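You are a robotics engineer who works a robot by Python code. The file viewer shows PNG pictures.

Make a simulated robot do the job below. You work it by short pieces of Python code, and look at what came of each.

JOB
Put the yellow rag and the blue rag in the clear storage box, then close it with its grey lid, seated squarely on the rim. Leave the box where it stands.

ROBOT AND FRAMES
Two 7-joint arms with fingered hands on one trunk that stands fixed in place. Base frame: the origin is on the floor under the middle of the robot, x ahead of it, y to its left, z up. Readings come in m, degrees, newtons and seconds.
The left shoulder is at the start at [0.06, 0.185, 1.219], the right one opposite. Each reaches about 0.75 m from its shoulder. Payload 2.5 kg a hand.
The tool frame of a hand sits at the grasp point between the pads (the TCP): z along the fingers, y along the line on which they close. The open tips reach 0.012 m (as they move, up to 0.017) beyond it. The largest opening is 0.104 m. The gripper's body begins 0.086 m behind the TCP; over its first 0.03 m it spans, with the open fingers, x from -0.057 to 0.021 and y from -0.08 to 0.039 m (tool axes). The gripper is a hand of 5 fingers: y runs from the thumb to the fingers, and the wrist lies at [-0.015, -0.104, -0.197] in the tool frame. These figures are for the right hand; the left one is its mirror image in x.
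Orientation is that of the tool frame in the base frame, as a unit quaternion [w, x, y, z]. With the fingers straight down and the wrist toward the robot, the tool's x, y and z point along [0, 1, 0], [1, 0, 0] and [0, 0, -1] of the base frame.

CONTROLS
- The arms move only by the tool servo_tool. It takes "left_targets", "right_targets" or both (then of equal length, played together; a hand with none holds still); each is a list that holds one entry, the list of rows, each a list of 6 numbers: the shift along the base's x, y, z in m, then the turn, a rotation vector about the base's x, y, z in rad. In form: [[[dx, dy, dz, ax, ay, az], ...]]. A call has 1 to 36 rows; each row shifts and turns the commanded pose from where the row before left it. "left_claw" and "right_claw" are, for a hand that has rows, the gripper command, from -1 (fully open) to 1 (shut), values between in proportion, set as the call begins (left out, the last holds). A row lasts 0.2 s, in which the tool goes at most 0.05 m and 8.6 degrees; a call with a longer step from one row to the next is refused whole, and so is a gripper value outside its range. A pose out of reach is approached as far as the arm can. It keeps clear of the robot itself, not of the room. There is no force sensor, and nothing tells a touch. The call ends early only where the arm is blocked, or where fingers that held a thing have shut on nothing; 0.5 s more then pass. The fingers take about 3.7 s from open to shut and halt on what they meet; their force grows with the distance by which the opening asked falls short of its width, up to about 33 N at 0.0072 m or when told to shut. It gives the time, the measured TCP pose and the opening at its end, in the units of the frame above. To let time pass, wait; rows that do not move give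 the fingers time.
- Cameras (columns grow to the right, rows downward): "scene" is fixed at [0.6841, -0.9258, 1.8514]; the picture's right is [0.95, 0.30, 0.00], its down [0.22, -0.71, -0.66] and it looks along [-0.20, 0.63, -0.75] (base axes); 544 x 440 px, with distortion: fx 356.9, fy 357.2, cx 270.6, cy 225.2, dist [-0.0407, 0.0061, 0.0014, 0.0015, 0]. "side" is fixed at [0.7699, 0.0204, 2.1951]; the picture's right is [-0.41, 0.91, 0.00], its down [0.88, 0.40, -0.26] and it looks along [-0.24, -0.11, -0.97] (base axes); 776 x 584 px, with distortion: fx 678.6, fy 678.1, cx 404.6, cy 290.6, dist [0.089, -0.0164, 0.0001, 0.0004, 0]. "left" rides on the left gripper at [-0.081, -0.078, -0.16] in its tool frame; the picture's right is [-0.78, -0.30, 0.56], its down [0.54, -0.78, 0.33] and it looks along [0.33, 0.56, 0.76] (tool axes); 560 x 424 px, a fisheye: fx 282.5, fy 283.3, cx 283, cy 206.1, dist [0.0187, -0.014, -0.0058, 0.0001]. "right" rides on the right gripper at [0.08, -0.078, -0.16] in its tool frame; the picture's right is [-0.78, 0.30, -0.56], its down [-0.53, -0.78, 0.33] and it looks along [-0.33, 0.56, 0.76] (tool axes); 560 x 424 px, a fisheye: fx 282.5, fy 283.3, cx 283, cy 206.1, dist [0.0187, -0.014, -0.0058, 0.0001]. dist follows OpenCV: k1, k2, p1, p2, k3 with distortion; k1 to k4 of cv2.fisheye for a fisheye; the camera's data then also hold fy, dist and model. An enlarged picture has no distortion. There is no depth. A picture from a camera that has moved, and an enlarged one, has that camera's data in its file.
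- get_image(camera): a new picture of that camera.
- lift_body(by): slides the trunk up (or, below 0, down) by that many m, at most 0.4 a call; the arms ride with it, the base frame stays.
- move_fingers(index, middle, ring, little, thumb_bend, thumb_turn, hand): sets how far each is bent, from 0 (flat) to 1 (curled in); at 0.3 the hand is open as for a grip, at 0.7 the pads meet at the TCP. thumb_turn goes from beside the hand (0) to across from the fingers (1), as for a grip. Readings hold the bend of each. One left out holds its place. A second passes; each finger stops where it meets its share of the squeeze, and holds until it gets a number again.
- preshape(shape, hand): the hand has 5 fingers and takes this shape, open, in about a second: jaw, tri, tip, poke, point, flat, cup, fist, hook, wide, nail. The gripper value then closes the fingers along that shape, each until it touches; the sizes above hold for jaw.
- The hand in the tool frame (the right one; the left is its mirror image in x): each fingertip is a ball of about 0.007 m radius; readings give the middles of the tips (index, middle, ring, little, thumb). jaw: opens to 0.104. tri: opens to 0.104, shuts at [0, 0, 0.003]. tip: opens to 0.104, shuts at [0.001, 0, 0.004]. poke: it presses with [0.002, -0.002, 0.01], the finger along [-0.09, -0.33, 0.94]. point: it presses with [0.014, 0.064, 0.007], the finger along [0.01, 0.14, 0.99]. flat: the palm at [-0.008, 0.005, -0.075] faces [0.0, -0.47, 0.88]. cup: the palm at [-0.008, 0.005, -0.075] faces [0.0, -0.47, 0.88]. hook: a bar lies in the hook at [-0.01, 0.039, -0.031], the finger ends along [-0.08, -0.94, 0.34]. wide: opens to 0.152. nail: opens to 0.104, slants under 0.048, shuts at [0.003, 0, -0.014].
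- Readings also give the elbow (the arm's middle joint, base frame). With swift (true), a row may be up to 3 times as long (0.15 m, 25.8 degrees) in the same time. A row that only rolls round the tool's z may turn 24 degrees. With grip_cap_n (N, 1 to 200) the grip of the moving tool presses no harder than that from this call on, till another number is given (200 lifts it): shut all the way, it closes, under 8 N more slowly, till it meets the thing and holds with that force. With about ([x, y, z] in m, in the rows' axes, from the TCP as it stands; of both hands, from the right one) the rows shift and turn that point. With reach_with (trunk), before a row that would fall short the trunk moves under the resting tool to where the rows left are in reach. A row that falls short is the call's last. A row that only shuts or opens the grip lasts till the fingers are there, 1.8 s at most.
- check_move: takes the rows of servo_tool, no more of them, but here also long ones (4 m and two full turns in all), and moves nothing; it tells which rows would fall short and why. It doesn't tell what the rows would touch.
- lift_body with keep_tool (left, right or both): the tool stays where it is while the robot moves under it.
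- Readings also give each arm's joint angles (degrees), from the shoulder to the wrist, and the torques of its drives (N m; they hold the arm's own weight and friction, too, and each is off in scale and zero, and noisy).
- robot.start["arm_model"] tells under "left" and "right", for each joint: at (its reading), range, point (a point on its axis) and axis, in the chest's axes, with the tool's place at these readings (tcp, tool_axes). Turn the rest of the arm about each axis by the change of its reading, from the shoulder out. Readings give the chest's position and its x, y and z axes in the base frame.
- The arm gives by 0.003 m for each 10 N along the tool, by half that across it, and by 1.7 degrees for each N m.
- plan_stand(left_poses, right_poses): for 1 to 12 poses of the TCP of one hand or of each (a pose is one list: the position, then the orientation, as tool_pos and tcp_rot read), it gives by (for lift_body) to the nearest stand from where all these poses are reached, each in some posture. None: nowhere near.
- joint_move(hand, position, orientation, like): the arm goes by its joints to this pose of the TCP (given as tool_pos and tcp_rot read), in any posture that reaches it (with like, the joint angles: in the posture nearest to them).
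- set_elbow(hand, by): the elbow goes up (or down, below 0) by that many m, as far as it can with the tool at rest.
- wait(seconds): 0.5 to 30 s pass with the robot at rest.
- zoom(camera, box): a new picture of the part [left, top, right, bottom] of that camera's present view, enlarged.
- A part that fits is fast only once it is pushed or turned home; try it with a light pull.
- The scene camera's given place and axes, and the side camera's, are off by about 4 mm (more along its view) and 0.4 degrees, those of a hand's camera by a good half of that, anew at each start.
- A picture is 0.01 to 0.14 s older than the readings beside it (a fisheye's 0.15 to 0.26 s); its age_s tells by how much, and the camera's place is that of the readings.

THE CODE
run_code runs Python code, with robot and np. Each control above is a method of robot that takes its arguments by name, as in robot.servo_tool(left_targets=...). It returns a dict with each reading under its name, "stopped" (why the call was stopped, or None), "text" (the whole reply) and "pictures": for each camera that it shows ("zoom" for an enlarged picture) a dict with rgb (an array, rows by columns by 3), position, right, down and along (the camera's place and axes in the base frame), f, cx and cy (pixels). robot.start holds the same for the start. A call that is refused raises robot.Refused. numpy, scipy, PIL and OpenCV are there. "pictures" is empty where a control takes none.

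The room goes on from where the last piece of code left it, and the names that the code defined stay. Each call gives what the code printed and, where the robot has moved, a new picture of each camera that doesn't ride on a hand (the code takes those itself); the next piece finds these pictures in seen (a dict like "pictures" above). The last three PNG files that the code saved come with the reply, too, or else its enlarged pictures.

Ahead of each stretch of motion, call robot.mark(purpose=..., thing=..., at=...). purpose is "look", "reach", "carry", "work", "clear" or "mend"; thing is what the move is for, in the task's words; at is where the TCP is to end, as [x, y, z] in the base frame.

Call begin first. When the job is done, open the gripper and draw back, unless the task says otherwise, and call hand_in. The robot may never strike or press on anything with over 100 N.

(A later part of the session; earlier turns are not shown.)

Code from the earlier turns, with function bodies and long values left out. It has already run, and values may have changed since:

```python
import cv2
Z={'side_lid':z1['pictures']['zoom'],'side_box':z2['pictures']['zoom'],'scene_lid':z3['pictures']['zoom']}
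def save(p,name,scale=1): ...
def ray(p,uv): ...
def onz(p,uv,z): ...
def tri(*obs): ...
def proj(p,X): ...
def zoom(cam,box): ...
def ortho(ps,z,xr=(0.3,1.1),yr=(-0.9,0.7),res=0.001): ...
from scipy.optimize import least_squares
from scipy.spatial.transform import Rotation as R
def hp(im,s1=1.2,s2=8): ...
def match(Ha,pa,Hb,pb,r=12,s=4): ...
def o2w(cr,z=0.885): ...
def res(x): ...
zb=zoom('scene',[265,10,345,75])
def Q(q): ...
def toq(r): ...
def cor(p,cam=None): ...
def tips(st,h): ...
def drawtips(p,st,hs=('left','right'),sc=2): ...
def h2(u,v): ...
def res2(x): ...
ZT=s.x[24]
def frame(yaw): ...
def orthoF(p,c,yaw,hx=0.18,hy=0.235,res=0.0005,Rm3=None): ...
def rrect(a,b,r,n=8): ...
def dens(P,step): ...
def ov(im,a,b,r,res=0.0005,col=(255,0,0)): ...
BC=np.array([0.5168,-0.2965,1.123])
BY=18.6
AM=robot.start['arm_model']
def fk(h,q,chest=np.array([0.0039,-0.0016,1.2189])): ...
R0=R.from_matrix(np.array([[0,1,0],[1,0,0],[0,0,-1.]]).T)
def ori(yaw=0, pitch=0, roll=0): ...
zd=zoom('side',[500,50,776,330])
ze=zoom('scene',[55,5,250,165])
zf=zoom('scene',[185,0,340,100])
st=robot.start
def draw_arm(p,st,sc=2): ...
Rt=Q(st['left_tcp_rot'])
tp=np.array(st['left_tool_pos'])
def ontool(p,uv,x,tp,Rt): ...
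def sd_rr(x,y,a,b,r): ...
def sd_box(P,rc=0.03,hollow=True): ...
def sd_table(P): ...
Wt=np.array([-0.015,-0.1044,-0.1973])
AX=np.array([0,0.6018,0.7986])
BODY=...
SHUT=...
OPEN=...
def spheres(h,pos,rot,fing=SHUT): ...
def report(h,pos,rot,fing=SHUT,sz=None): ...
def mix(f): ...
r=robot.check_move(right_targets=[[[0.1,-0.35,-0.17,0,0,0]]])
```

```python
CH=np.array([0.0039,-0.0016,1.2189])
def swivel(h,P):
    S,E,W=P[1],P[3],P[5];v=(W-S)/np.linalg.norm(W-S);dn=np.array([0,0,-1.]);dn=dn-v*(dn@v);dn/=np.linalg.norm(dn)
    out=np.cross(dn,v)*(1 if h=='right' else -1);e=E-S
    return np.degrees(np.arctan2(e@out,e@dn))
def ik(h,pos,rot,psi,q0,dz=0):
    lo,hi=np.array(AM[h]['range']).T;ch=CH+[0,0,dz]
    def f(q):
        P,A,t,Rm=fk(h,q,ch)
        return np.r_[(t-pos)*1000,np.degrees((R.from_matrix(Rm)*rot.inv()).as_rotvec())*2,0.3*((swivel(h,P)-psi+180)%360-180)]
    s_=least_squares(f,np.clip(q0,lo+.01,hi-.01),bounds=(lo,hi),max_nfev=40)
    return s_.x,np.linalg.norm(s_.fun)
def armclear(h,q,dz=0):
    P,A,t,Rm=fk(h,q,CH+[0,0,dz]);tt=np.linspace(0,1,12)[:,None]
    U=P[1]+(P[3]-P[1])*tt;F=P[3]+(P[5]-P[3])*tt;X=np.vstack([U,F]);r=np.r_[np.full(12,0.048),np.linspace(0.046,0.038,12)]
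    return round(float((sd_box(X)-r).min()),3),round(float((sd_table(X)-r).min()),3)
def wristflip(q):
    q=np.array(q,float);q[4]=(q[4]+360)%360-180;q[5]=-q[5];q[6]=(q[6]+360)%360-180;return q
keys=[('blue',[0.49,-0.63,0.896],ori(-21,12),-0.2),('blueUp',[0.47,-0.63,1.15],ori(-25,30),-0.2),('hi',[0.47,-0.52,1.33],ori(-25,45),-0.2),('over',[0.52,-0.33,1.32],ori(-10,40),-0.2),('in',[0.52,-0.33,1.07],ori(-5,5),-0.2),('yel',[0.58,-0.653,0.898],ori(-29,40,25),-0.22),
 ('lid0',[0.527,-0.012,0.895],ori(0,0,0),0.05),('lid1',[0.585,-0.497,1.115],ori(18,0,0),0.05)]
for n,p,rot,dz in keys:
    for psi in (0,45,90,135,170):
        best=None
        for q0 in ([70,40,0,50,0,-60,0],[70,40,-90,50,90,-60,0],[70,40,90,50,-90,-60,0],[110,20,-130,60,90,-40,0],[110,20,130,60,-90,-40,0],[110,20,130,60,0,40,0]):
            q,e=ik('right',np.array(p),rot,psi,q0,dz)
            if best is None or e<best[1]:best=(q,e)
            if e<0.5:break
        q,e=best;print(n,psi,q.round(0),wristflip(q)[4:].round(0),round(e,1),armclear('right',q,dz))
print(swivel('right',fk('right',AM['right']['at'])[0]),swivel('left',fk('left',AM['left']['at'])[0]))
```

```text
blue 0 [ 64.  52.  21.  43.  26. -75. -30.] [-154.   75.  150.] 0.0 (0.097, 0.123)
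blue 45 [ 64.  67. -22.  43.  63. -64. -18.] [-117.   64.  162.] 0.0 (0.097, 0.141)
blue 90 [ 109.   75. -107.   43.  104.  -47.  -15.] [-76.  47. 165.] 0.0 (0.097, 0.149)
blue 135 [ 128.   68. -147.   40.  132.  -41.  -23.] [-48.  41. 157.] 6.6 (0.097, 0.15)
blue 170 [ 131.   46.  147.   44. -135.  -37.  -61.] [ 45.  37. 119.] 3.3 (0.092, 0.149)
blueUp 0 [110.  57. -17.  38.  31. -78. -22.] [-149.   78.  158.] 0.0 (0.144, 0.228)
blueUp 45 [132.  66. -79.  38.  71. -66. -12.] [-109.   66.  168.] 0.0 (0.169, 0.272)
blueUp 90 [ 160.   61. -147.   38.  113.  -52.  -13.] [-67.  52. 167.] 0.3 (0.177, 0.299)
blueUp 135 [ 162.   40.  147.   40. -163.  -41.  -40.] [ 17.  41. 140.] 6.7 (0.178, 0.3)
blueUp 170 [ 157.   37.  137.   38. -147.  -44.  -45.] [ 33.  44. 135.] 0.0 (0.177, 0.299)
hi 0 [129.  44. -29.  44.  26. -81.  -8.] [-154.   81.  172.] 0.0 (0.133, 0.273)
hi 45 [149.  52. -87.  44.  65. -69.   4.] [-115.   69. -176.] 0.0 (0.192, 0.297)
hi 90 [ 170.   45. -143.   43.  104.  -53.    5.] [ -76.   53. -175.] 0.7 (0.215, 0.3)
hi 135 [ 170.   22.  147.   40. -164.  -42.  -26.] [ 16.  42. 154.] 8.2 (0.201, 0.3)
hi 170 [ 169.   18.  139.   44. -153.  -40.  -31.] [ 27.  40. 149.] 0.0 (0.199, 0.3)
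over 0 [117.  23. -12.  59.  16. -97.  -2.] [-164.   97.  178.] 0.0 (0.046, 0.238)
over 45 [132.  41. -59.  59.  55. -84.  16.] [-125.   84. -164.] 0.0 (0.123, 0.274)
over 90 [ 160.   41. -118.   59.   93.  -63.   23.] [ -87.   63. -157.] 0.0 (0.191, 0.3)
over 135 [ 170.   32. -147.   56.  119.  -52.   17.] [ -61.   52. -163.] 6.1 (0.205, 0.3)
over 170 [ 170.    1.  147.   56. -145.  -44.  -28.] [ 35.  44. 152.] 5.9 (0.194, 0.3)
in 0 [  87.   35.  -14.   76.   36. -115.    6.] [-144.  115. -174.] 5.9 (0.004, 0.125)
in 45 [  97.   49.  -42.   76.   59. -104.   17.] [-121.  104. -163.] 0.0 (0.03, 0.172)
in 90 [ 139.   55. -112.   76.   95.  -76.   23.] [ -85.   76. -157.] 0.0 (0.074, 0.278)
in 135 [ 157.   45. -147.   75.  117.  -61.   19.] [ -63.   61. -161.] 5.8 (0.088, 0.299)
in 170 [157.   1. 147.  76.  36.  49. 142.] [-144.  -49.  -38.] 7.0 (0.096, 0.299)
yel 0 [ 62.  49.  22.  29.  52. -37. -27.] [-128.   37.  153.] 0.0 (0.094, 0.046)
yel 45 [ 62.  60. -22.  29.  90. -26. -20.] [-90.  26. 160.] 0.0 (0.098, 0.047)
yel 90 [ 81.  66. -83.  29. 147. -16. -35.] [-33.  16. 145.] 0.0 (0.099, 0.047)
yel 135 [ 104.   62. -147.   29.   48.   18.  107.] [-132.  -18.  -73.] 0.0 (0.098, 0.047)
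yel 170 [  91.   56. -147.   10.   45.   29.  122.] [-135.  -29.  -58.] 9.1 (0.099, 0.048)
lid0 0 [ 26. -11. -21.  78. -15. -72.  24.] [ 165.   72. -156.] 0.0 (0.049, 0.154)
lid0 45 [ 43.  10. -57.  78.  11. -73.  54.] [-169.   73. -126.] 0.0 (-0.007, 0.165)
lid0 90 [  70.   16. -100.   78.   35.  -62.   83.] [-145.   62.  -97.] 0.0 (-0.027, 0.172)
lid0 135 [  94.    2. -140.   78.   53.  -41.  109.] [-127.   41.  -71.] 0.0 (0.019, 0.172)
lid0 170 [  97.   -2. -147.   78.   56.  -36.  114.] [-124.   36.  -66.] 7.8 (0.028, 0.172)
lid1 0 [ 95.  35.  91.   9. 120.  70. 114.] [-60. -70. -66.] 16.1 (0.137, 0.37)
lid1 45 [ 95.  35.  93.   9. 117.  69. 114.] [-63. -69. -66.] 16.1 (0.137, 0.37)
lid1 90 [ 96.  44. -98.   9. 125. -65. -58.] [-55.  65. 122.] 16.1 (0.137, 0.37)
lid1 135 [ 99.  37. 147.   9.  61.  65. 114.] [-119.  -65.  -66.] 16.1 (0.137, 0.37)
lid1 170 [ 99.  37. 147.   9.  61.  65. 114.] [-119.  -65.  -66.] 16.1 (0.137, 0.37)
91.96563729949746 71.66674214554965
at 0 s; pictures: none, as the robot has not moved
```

```python
RB=ori(-22,12);P1=np.array([0.435,-0.628,1.21])
for psi in (20,40,60):
    q1,e=ik('right',P1,RB,psi,[110,55,-45,45,55,-70,-15]);print(psi,q1.round(1),e)
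    q0=np.array(robot.start['right_joint angles'])
    for t in np.linspace(0,1,6):
        q=q0+(q1-q0)*t;P,A,tp_,Rm=fk('right',q);print('  ',tp_.round(3),P[3].round(3),report('right',tp_,R.from_matrix(Rm),OPEN)['box'],armclear('right',q))
for dz in np.linspace(0,-0.22,8): print(dz,report('right',P1+[0,0,dz],RB,OPEN)['box'],armclear('right',q1,dz),report('left',np.array(robot.start['left_tool_pos'])+[0,0,dz],R0,OPEN)['box'])
zoom('side',[0,0,300,220]);
```

```text
20 [ 81.1  67.3 -10.8  49.   45.5 -86.7 -19.1] 2.379066066138635e-12
   [ 0.333 -0.293  1.397] [ 0.054 -0.37   1.417] ('m', np.float64(0.263), np.float64(0.263)) (0.241, 0.416)
   [ 0.316 -0.433  1.41 ] [ 0.023 -0.412  1.362] ('m', np.float64(0.293), np.float64(0.293)) (0.241, 0.416)
   [ 0.301 -0.549  1.366] [ 0.024 -0.441  1.301] ('i', np.float64(0.275), np.float64(0.272)) (0.241, 0.416)
   [ 0.318 -0.619  1.292] [ 0.055 -0.454  1.249] ('i', np.float64(0.236), np.float64(0.228)) (0.241, 0.416)
   [ 0.368 -0.641  1.23 ] [ 0.109 -0.452  1.22 ] ('th', np.float64(0.183), np.float64(0.175)) (0.237, 0.385)
   [ 0.435 -0.628  1.21 ] [ 0.17  -0.433  1.223] ('th', np.float64(0.133), np.float64(0.124)) (0.205, 0.352)
40 [ 91.4  74.6 -38.9  49.   63.1 -79.8 -14.1] 5.1720669955779725e-12
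   [ 0.333 -0.293  1.397] [ 0.054 -0.37   1.417] ('m', np.float64(0.263), np.float64(0.263)) (0.241, 0.416)
   [ 0.315 -0.434  1.402] [ 0.017 -0.409  1.365] ('m', np.float64(0.284), np.float64(0.284)) (0.241, 0.416)
   [ 0.302 -0.546  1.352] [ 0.013 -0.437  1.306] ('i', np.float64(0.258), np.float64(0.256)) (0.241, 0.416)
   [ 0.322 -0.611  1.276] [ 0.04  -0.453  1.256] ('i', np.float64(0.215), np.float64(0.208)) (0.241, 0.416)
   [ 0.373 -0.632  1.219] [ 0.089 -0.454  1.231] ('th', np.float64(0.171), np.float64(0.163)) (0.24, 0.406)
   [ 0.435 -0.628  1.21 ] [ 0.144 -0.442  1.237] ('th', np.float64(0.133), np.float64(0.124)) (0.23, 0.378)
60 [122.4  78.4 -87.5  49.   80.5 -71.8 -11.4] 7.695665432051194e-11
   [ 0.333 -0.293  1.397] [ 0.054 -0.37   1.417] ('m', np.float64(0.263), np.float64(0.263)) (0.241, 0.416)
   [ 0.304 -0.447  1.391] [ 0.002 -0.409  1.36 ] ('m', np.float64(0.275), np.float64(0.275)) (0.241, 0.416)
   [ 0.292 -0.558  1.318] [-0.005 -0.437  1.294] ('i', np.float64(0.234), np.float64(0.231)) (0.241, 0.416)
   [ 0.326 -0.606  1.231] [ 0.027 -0.453  1.244] ('i', np.float64(0.177), np.float64(0.168)) (0.241, 0.416)
   [ 0.387 -0.616  1.186] [ 0.079 -0.455  1.232] ('i', np.float64(0.137), np.float64(0.128)) (0.241, 0.414)
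   [ 0.435 -0.628  1.21 ] [ 0.122 -0.446  1.26 ] ('th', np.float64(0.133), np.float64(0.124)) (0.237, 0.409)
0.0 ('th', np.float64(0.133), np.float64(0.124)) (0.237, 0.409) ('i', np.float64(0.311), np.float64(0.31))
-0.03142857142857143 ('th', np.float64(0.12), np.float64(0.109)) (0.228, 0.384) ('i', np.float64(0.285), np.float64(0.284))
-0.06285714285714286 ('th', np.float64(0.113), np.float64(0.102)) (0.213, 0.359) ('i', np.float64(0.26), np.float64(0.259))
-0.09428571428571429 ('thM', np.float64(0.11), np.float64(0.099)) (0.193, 0.335) ('i', np.float64(0.237), np.float64(0.235))
-0.12571428571428572 ('thM', np.float64(0.106), np.float64(0.094)) (0.175, 0.31) ('i', np.float64(0.215), np.float64(0.214))
-0.15714285714285714 ('cam', np.float64(0.092), np.float64(0.088)) (0.159, 0.285) ('i', np.float64(0.197), np.float64(0.195))
-0.18857142857142858 ('cam', np.float64(0.073), np.float64(0.073)) (0.145, 0.26) ('i', np.float64(0.181), np.float64(0.179))
-0.22 ('cam', np.float64(0.061), np.float64(0.061)) (0.135, 0.235) ('i', np.float64(0.17), np.float64(0.168))
at 0 s; pictures: 074_zoom.png
```

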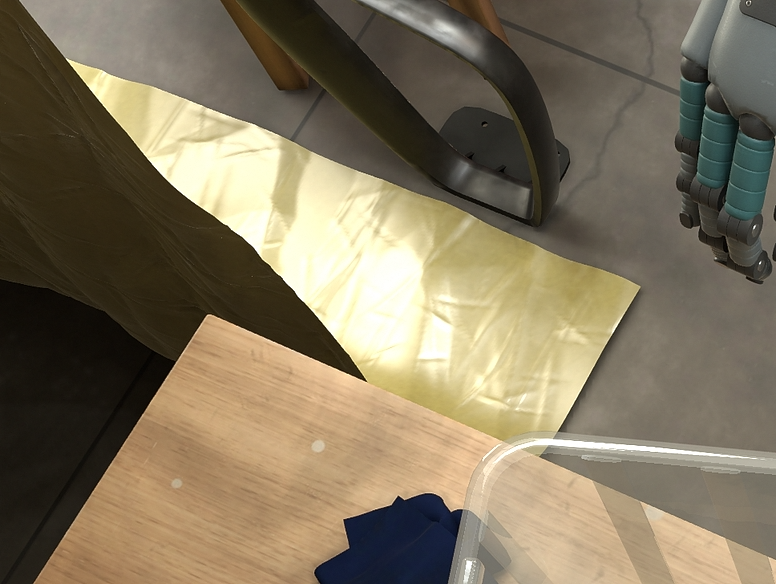

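```python
from scipy.spatial.transform import Slerp
from scipy.interpolate import PchipInterpolator, CubicSpline
ST=dict(robot.start);LOG=[]
def upd(r,show=('right',)):
    ST.update({k:v for k,v in r.items() if k!='pictures'});LOG.append(dict(ST))
    print('t',r.get('clock'),'stopped:',r.get('stopped'),'chest',ST['chest position'])
    extra={k:v for k,v in r.items() if k not in robot.start}
    if extra: print(extra)
    for h in show:
        print(' ',h,ST[h+'_tool_pos'],ypr(Q(ST[h+'_tcp_rot'])),'gap',ST[h+'_finger_gap'],'q',ST[h+'_joint angles'],'elbow',ST[h+'_elbow'],'tq',ST[h+'_joint torques'])
        print('   bend',ST[h+'_bend'],'tips',ST[h+'_fingertips'])
    return r
def ypr(rot):
    y,ro,p=(rot*R0.inv()).as_euler('ZXY',degrees=True);return np.round([y,-p,ro],1)
robot.mark(purpose='reach',thing='blue rag',at=[0.492,-0.628,0.896])
r=upd(robot.joint_move(hand='right',position=P1.tolist(),orientation=toq(RB),like=[85,70,-20,49,52,-84,-17]))
if not r['stopped']:
    r=upd(robot.lift_body(by=-0.22),('right','left'))
pr=robot.get_image(camera='right')['pictures']['right'];save(pr,'a.png',2)
```

```text
t 4.0 stopped: None chest [0.0043, -0.0026, 1.2213]
  right [0.4354, -0.6279, 1.2095] [-22.   11.9   0.2] gap 0.1037 q [81.2, 70.4, -16.2, 51.0, 51.2, -85.7, -16.4] elbow [0.1582, -0.4354, 1.2248] tq [4.84, 1.12, 2.93, 4.1, 0.22, 0.87, 0.0]
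   bend [0.3, 0.3, 0.3, 0.3, 0.3, 0.97] tips [[0.006, 0.0584, 0.0025], [-0.0108, 0.0586, 0.004], [-0.0281, 0.0584, -0.0004], [-0.0427, 0.0572, -0.0188], [0.0002, -0.0589, 0.0019]]
t 7.1 stopped: None chest [0.0024, -0.0023, 0.9973]
  right [0.4364, -0.6274, 0.9909] [-22.   11.9   0.2] gap 0.1037 q [83.6, 71.1, -20.5, 50.5, 53.2, -85.0, -15.8] elbow [0.1533, -0.4381, 1.0082] tq [4.72, 1.09, 3.3, 3.85, 0.33, 1.03, 0.01]
   bend [0.3, 0.3, 0.3, 0.3, 0.3, 0.97] tips [[0.006, 0.0584, 0.0025], [-0.0108, 0.0586, 0.004], [-0.0281, 0.0584, -0.0004], [-0.0427, 0.0572, -0.0188], [0.0002, -0.0589, 0.0019]]
  left [0.4648, 0.0941, 1.1751] [-0.1 -0.2  0.2] gap 0.1034 q [128.6, 14.8, -60.0, 55.4, 72.9, -115.5, 37.1] elbow [0.2596, 0.2368, 1.1727] tq [12.48, 0.39, 3.63, -0.24, -0.55, 0.56, 0.02]
   bend [0.3, 0.3, 0.3, 0.3, 0.3, 0.97] tips [[-0.0064, 0.0583, 0.0028], [0.0111, 0.0594, 0.0036], [0.0277, 0.0596, 0.0003], [0.0434, 0.0576, -0.0193], [-0.0003, -0.0589, 0.0011]]
at 7 s; pictures: scene, side, a.png
```

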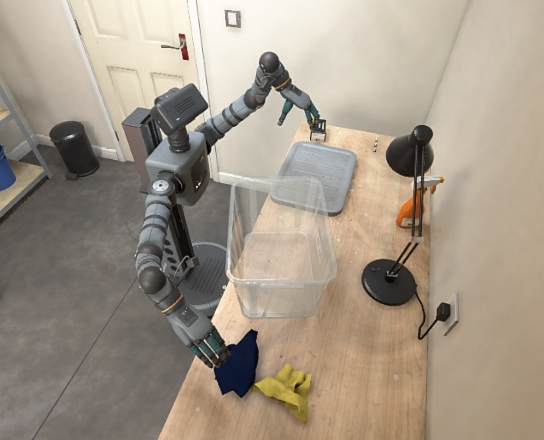

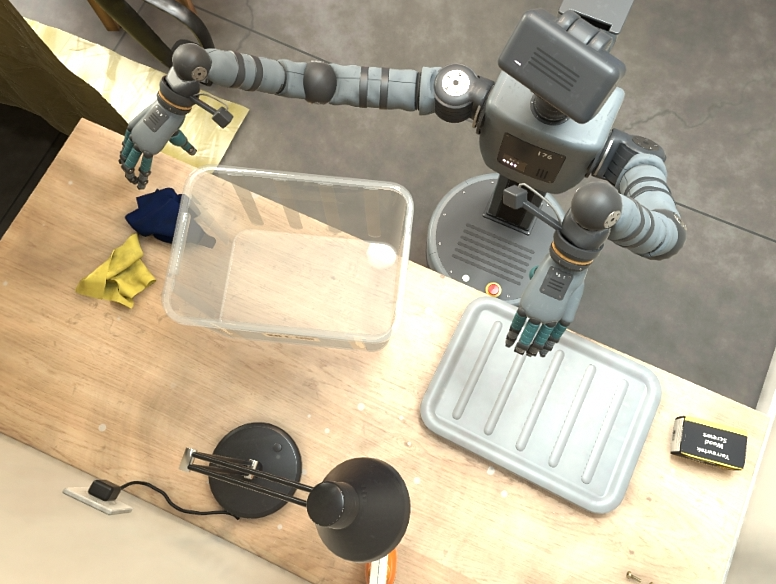

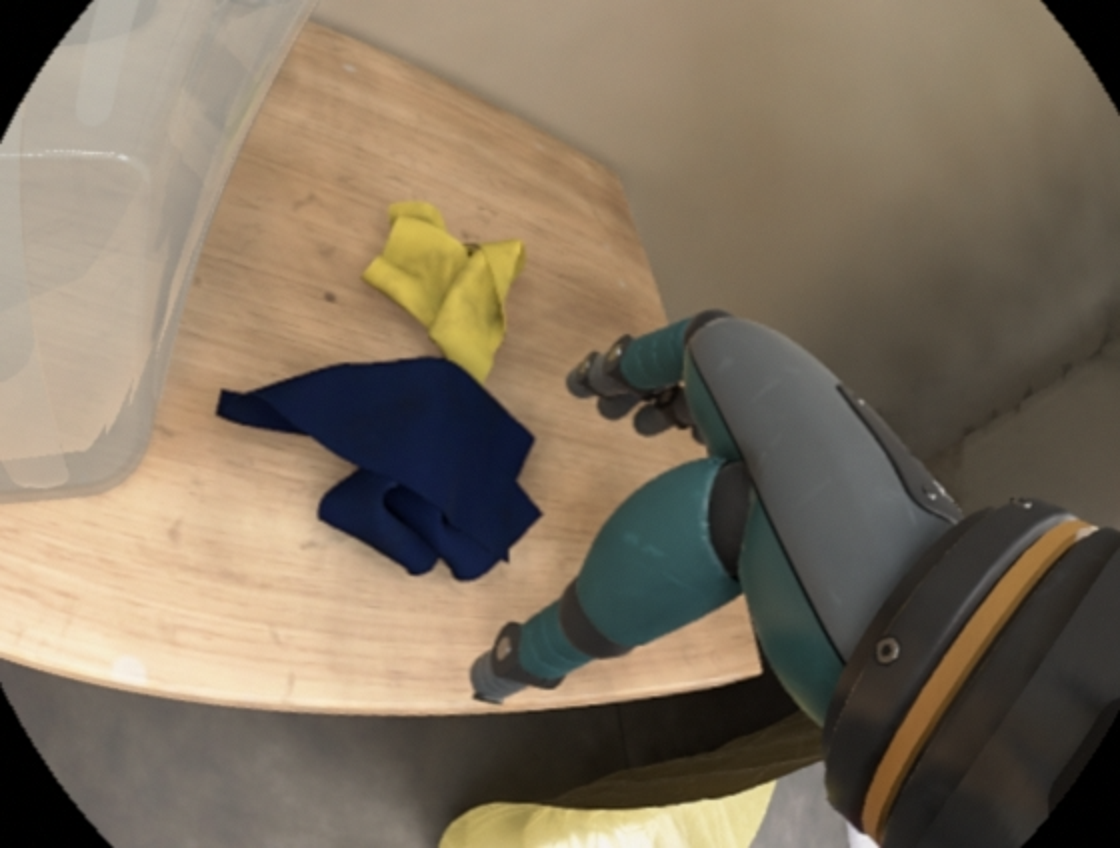

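```python
zr1=zoom('right',[100,80,290,300]);zr2=zoom('right',[155,85,275,205])
def grid(im,xr,yr,res):
    im=im.copy()
    for x in np.arange(np.ceil(xr[0]/0.05)*0.05,xr[1],0.05):
        r=int((x-xr[0])/res);cv2.line(im,(0,r),(15,r),(255,0,0));cv2.putText(im,'%.2f'%x,(18,r+5),0,0.45,(255,0,0))
    for y in np.arange(np.ceil(yr[0]/0.05)*0.05,yr[1],0.05):
        c=int((y-yr[0])/res);cv2.line(im,(c,0),(c,15),(255,0,0));cv2.putText(im,'%.2f'%y,(c-20,30),0,0.45,(255,0,0))
    return im
xr=(0.40,0.75);yr=(-0.76,-0.45)
ims=[grid(ortho([cor(p)],ZT,xr=xr,yr=yr,res=0.0005),xr,yr,0.0005) for p in(Z['side_rag'],Z['scene_rag'],zr1)]
save((255*(np.hstack(ims)/255.)**0.8).astype(np.uint8),'a.png');save(zr2,'b.png',2);print(ims[0].shape)
```

```text
(700, 620, 3)
at 7 s; pictures: a.png, b.png
```

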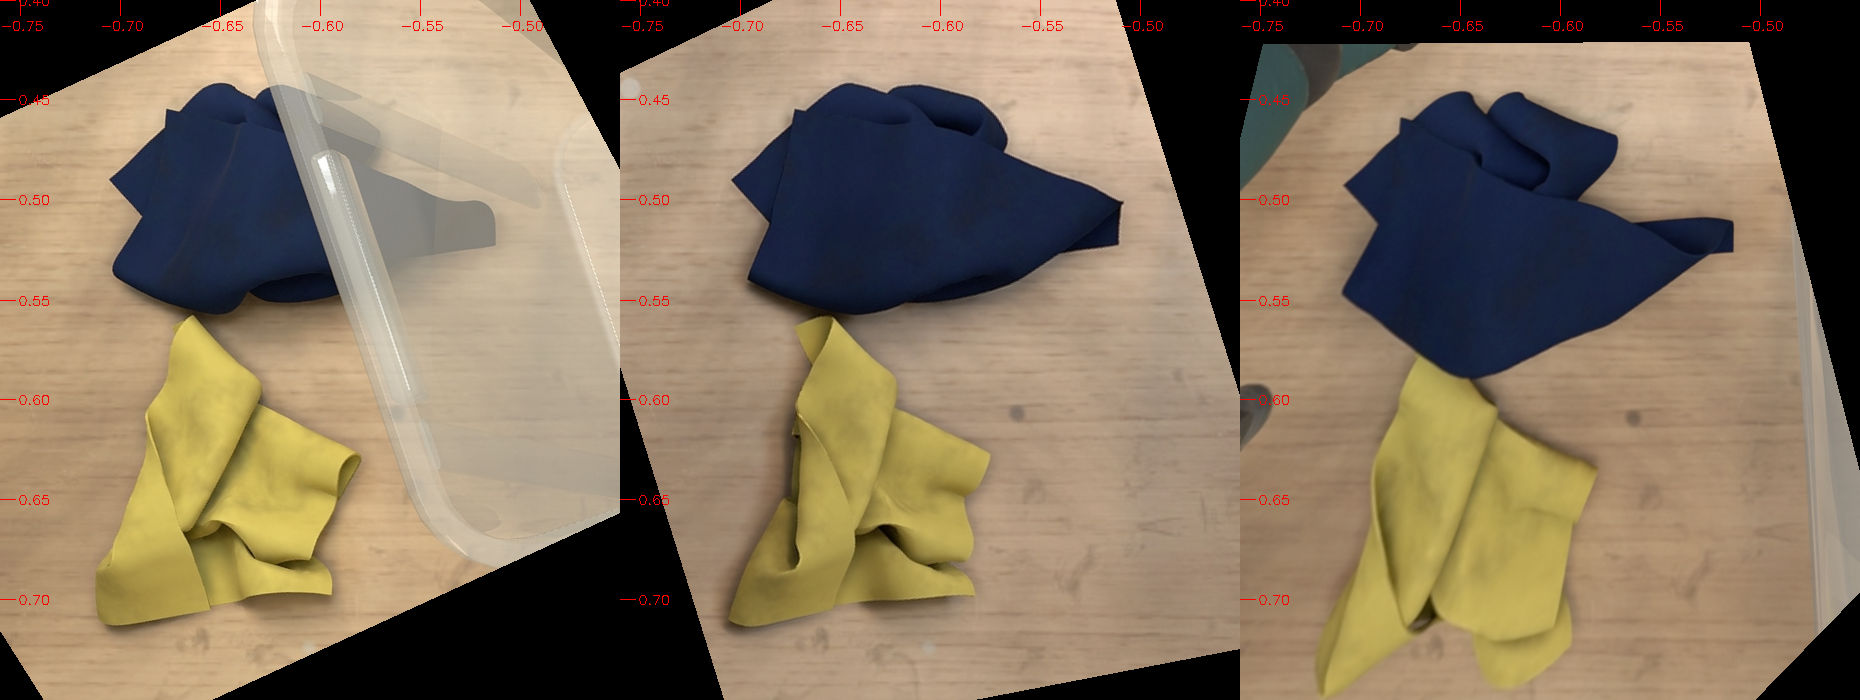

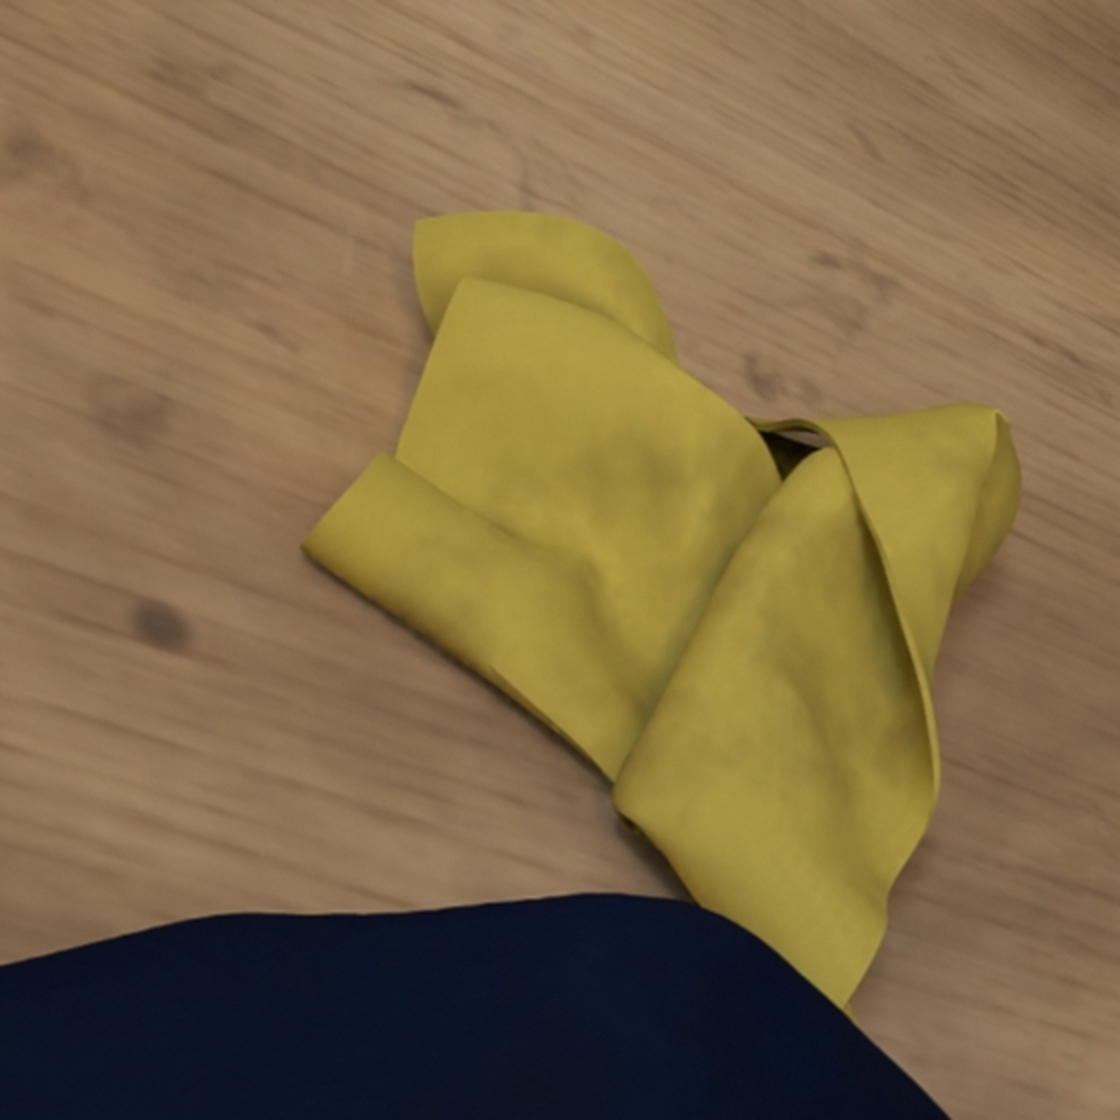

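```python
def pose(h): return np.array(ST[h+'_tool_pos']),Q(ST[h+'_tcp_rot'])
def path(wps,vmax=0.035,wmax=6.5,n=None):
    P=np.array([w[0] for w in wps],float);r0=wps[0][1];V=np.array([(w[1]*r0.inv()).as_rotvec() for w in wps])
    d=np.maximum(np.linalg.norm(np.diff(P,axis=0),axis=1)/vmax,np.degrees(np.linalg.norm(np.diff(V,axis=0),axis=1))/wmax)+1e-6
    s_=np.r_[0,np.cumsum(d)];f=PchipInterpolator(s_,np.c_[P,V],axis=0)
    ss=np.linspace(0,s_[-1],600);X=f(ss)
    dd=np.maximum(np.linalg.norm(np.diff(X[:,:3],axis=0),axis=1)/vmax,np.degrees(np.linalg.norm(np.diff(X[:,3:],axis=0),axis=1))/wmax)+1e-12
    L=np.r_[0,np.cumsum(dd)]
    if n is None: n=int(np.ceil(L[-1]+3))
    w=np.minimum(1,np.minimum(np.arange(1,n+1),np.arange(n,0,-1))/4.);u=np.r_[0,np.cumsum(w)]/w.sum()
    X=f(np.interp(u*L[-1],L,ss))
    return [(x[:3],R.from_rotvec(x[3:])*r0) for x in X]
def rows(ps): return [[*map(float,b[0]-a[0]),*map(float,(b[1]*a[1].inv()).as_rotvec())] for a,b in zip(ps[:-1],ps[1:])]
def audit(h,ps,fing=OPEN,every=1):
    sz=ST['chest position'][2]
    for p,r_ in ps[::every]+[ps[-1]]:
        rp=report(h,p,r_,fing,sz);print(p.round(3),ypr(r_),rp['reach'],rp['box'][0],float(rp['box'][1]),float(rp['box'][2]),rp['tab'])
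ZT=0.8835
ps=path([pose('right'),([0.478,-0.626,0.955],RB),([0.488,-0.625,0.907],RB)],vmax=0.02)
audit('right',ps)
print(robot.check_move(right_targets=[rows(ps)])['text'])
r=upd(robot.servo_tool(right_targets=[rows(ps)]))
if not r['stopped']:
    r=upd(robot.servo_tool(right_targets=[[[0,0,-0.0002,0,0,0]]*8+[[0,0,-0.0005,0,0,0]]*9],right_claw=1))
pr=robot.get_image(camera='right')['pictures']['right'];save(pr,'a.png',2);save(zoom('scene',[170,300,325,430]),'b.png',2)
```

```text
[ 0.436 -0.627  0.991] [-22.   11.9   0.2] 0.4962 cam 0.06 0.06 {}
[ 0.44  -0.627  0.989] [-22.   11.9   0.1] 0.4973 cam 0.056 0.056 {}
[ 0.448 -0.627  0.985] [-22.   11.9   0.1] 0.4995 cam 0.048 0.048 {}
[ 0.459 -0.627  0.978] [-22.   12.    0.1] 0.5024 cam 0.036 0.036 {}
[ 0.472 -0.626  0.965] [-22.  12.   0.] 0.5051 cam 0.024 0.024 {}
[ 0.48  -0.626  0.95 ] [-22.  12.   0.] 0.5051 cam 0.017 0.017 {}
[ 0.485 -0.625  0.933] [-22.  12.   0.] 0.5037 cam 0.019 0.019 {}
[ 0.487 -0.625  0.92 ] [-22.  12.   0.] 0.5022 cam 0.022 0.022 {'th': 0.015}
[ 0.488 -0.625  0.911] [-22.  12.   0.] 0.501 cam 0.022 0.022 {'thI': 0.024, 'th': 0.007}
[ 0.488 -0.625  0.907] [-22.  12.   0.] 0.5002 cam 0.022 0.022 {'thI': 0.02, 'th': 0.002, 'm': 0.025}
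[ 0.488 -0.625  0.907] [-22.  12.   0.] 0.5002 cam 0.022 0.022 {'thI': 0.02, 'th': 0.002, 'm': 0.025}
every row is in reach
right fingertips at the last pose, as now bent (base frame): [[0.542, -0.641, 0.915], [0.537, -0.658, 0.915], [0.53, -0.673, 0.918], [0.519, -0.685, 0.937], [0.434, -0.604, 0.892]]
t 9.2 stopped: None chest [0.0027, -0.0023, 0.9973]
{"right joints allow a turn about the tool's z of": [80.0, -20.0]}
  right [0.4866, -0.6257, 0.9067] [-22.2  12.1  -0.1] gap 0.1037 q [66.4, 67.6, -17.6, 48.5, 57.1, -69.9, -13.7] elbow [0.169, -0.4304, 0.9693] tq [5.62, 3.08, 3.84, 3.78, 0.2, 1.05, 0.01]
   bend [0.3, 0.3, 0.3, 0.3, 0.3, 0.97] tips [[0.006, 0.0584, 0.0025], [-0.0108, 0.0586, 0.004], [-0.0281, 0.0584, -0.0004], [-0.0427, 0.0572, -0.0188], [0.0002, -0.0589, 0.0019]]
t 16.6 stopped: None chest [0.003, -0.0024, 0.9988]
{"right joints allow a turn about the tool's z of": [80.0, -20.0]}
  right [0.4858, -0.6249, 0.9017] [-22.2  12.4  -0.1] gap 0.0 q [64.7, 67.9, -17.1, 48.8, 57.9, -69.0, -13.6] elbow [0.1653, -0.4324, 0.9691] tq [4.28, 2.62, 2.55, 1.99, -0.06, 0.38, -0.12]
   bend [0.7, 0.71, 0.71, 0.72, 0.68, 1.0] tips [[0.0058, 0.0032, 0.0039], [-0.0103, 0.0042, 0.0037], [-0.0262, -0.0006, 0.0008], [-0.043, 0.0025, -0.0126], [0.0008, -0.0122, 0.0033]]
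at 17 s; pictures: scene, side, a.png, b.png
```

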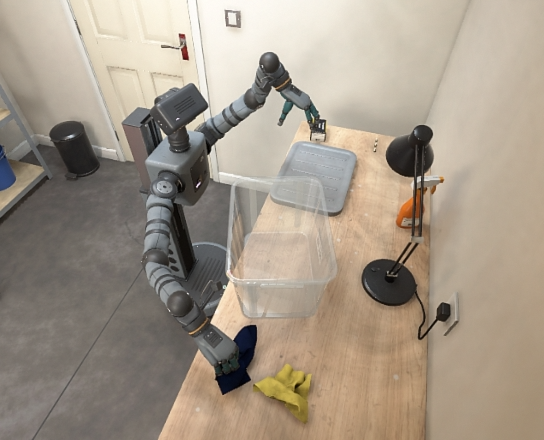

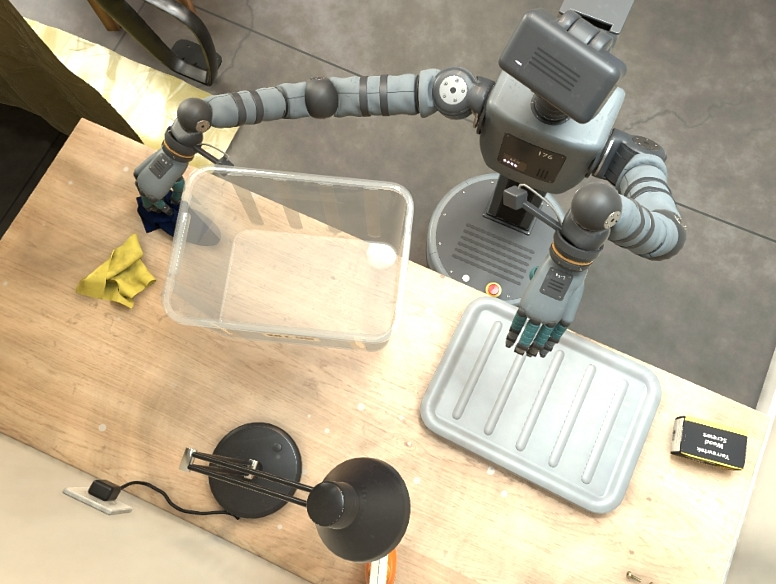

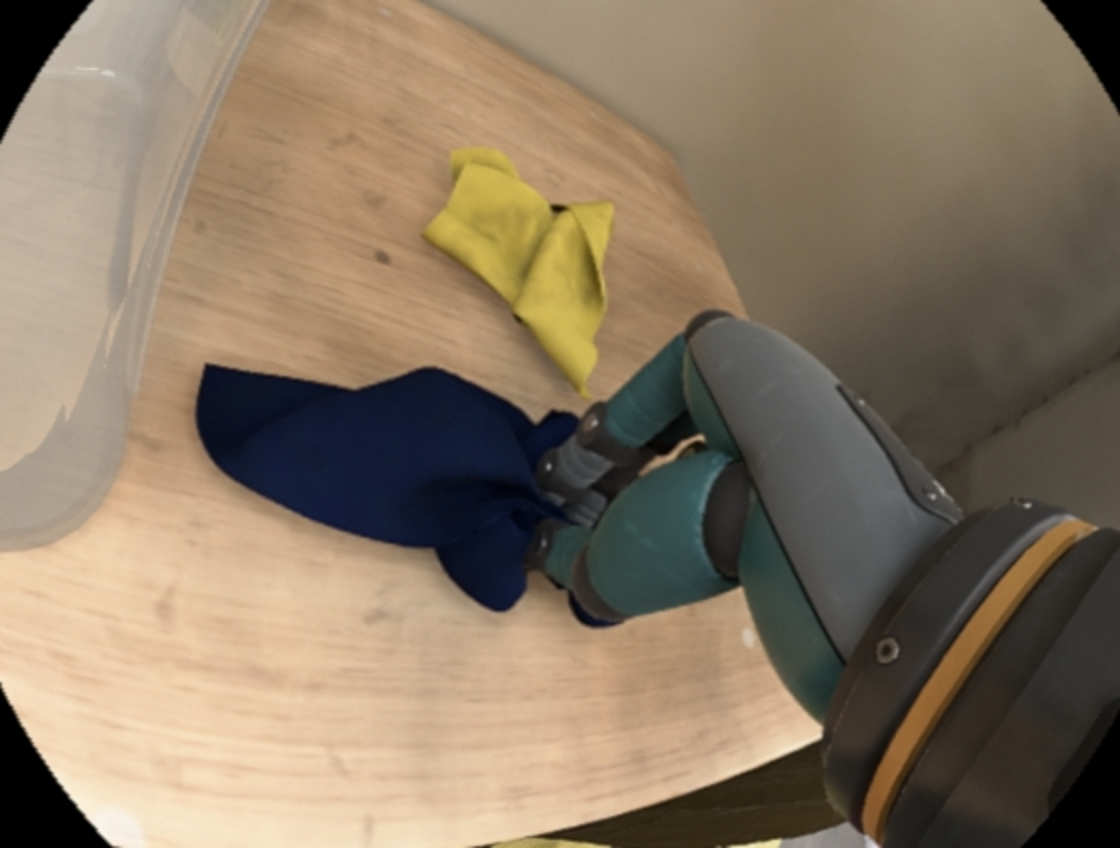

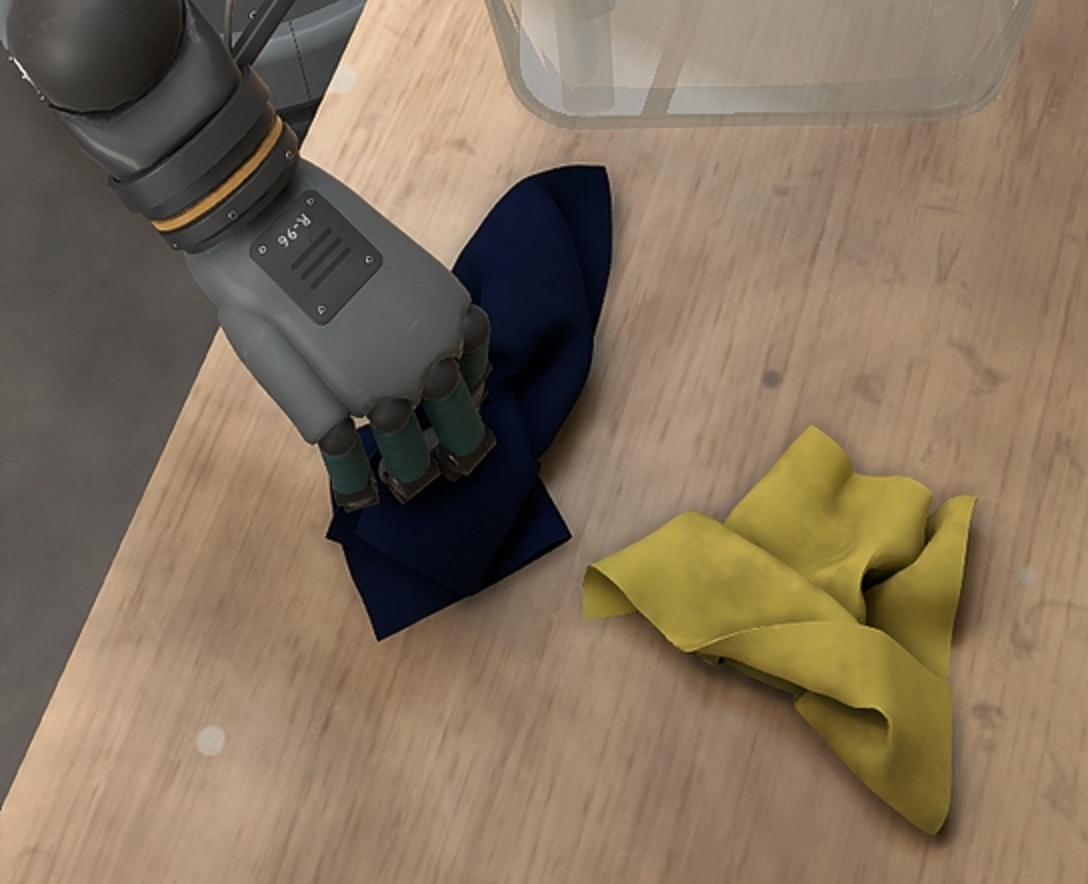

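```python
robot.mark(purpose='carry',thing='blue rag',at=[0.51,-0.28,1.08])
ps=path([pose('right'),([0.462,-0.628,0.96],ori(-24,15)),([0.455,-0.63,1.08],ori(-28,25)),([0.465,-0.605,1.22],ori(-30,38)),([0.475,-0.575,1.29],ori(-30,42))],vmax=0.03)
audit('right',ps,SHUT,2)
ck=robot.check_move(right_targets=[rows(ps)])['text'];print(ck)
if ck.startswith('every row'):
    r=upd(robot.servo_tool(right_targets=[rows(ps)]))
pr=robot.get_image(camera='right')['pictures']['right'];save(pr,'a.png',2);zs=zoom('scene',[130,130,350,350]);save(zs,'b.png',2)
pl=robot.get_image(camera='left')['pictures']['left'];save(pl,'c.png',2)
```

```text
[ 0.486 -0.625  0.902] [-22.2  12.4  -0.1] 0.4963 cam 0.025 0.024 {'thI': 0.018, 'th': 0.007, 'i': 0.009, 'm': 0.009, 'r': 0.013}
[ 0.476 -0.626  0.921] [-22.8  13.   -0.1] 0.4919 cam 0.033 0.033 {}
[ 0.461 -0.628  0.969] [-24.3  15.5   0. ] 0.487 cam 0.035 0.035 {}
[ 0.456 -0.63   1.026] [-26.4  20.1   0. ] 0.4865 cam 0.051 0.051 {}
[ 0.455 -0.63   1.084] [-28.1  25.3   0. ] 0.4902 cam 0.083 0.077 {}
[ 0.458 -0.624  1.141] [-29.2  30.9  -0. ] 0.4949 thM 0.094 0.083 {}
[ 0.463 -0.611  1.197] [-29.9  36.2   0. ] 0.5008 thI 0.106 0.098 {}
[ 0.469 -0.594  1.252] [-30.  40.  -0.] 0.5136 thI 0.135 0.131 {}
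[ 0.474 -0.578  1.284] [-30.   41.7  -0. ] 0.5224 thI 0.157 0.155 {}
[ 0.475 -0.575  1.29 ] [-30.  42.   0.] 0.5244 thI 0.162 0.16 {}
every row is in reach
right fingertips at the last pose, as now bent (base frame): [[0.483, -0.573, 1.287], [0.476, -0.587, 1.288], [0.463, -0.599, 1.287], [0.448, -0.609, 1.299], [0.47, -0.572, 1.278]]
t 20.5 stopped: None chest [0.0035, -0.0027, 0.9987]
{"right joints allow a turn about the tool's z of": [40.0, 0.0]}
  right [0.4758, -0.5769, 1.2879] [-29.8  41.5  -0.1] gap 0.0 q [139.5, 39.6, -30.9, 18.6, 18.4, -69.1, -15.5] elbow [0.1856, -0.3484, 1.1735] tq [5.53, -4.24, 0.0, 3.99, 0.19, 1.27, -0.04]
   bend [0.68, 0.7, 0.71, 0.72, 0.68, 1.0] tips [[0.0071, 0.0039, 0.0048], [-0.0098, 0.0051, 0.0056], [-0.0262, -0.0006, 0.0008], [-0.043, 0.0025, -0.0126], [0.0005, -0.0111, 0.0029]]
at 21 s; pictures: scene, side, a.png, b.png, c.png
```

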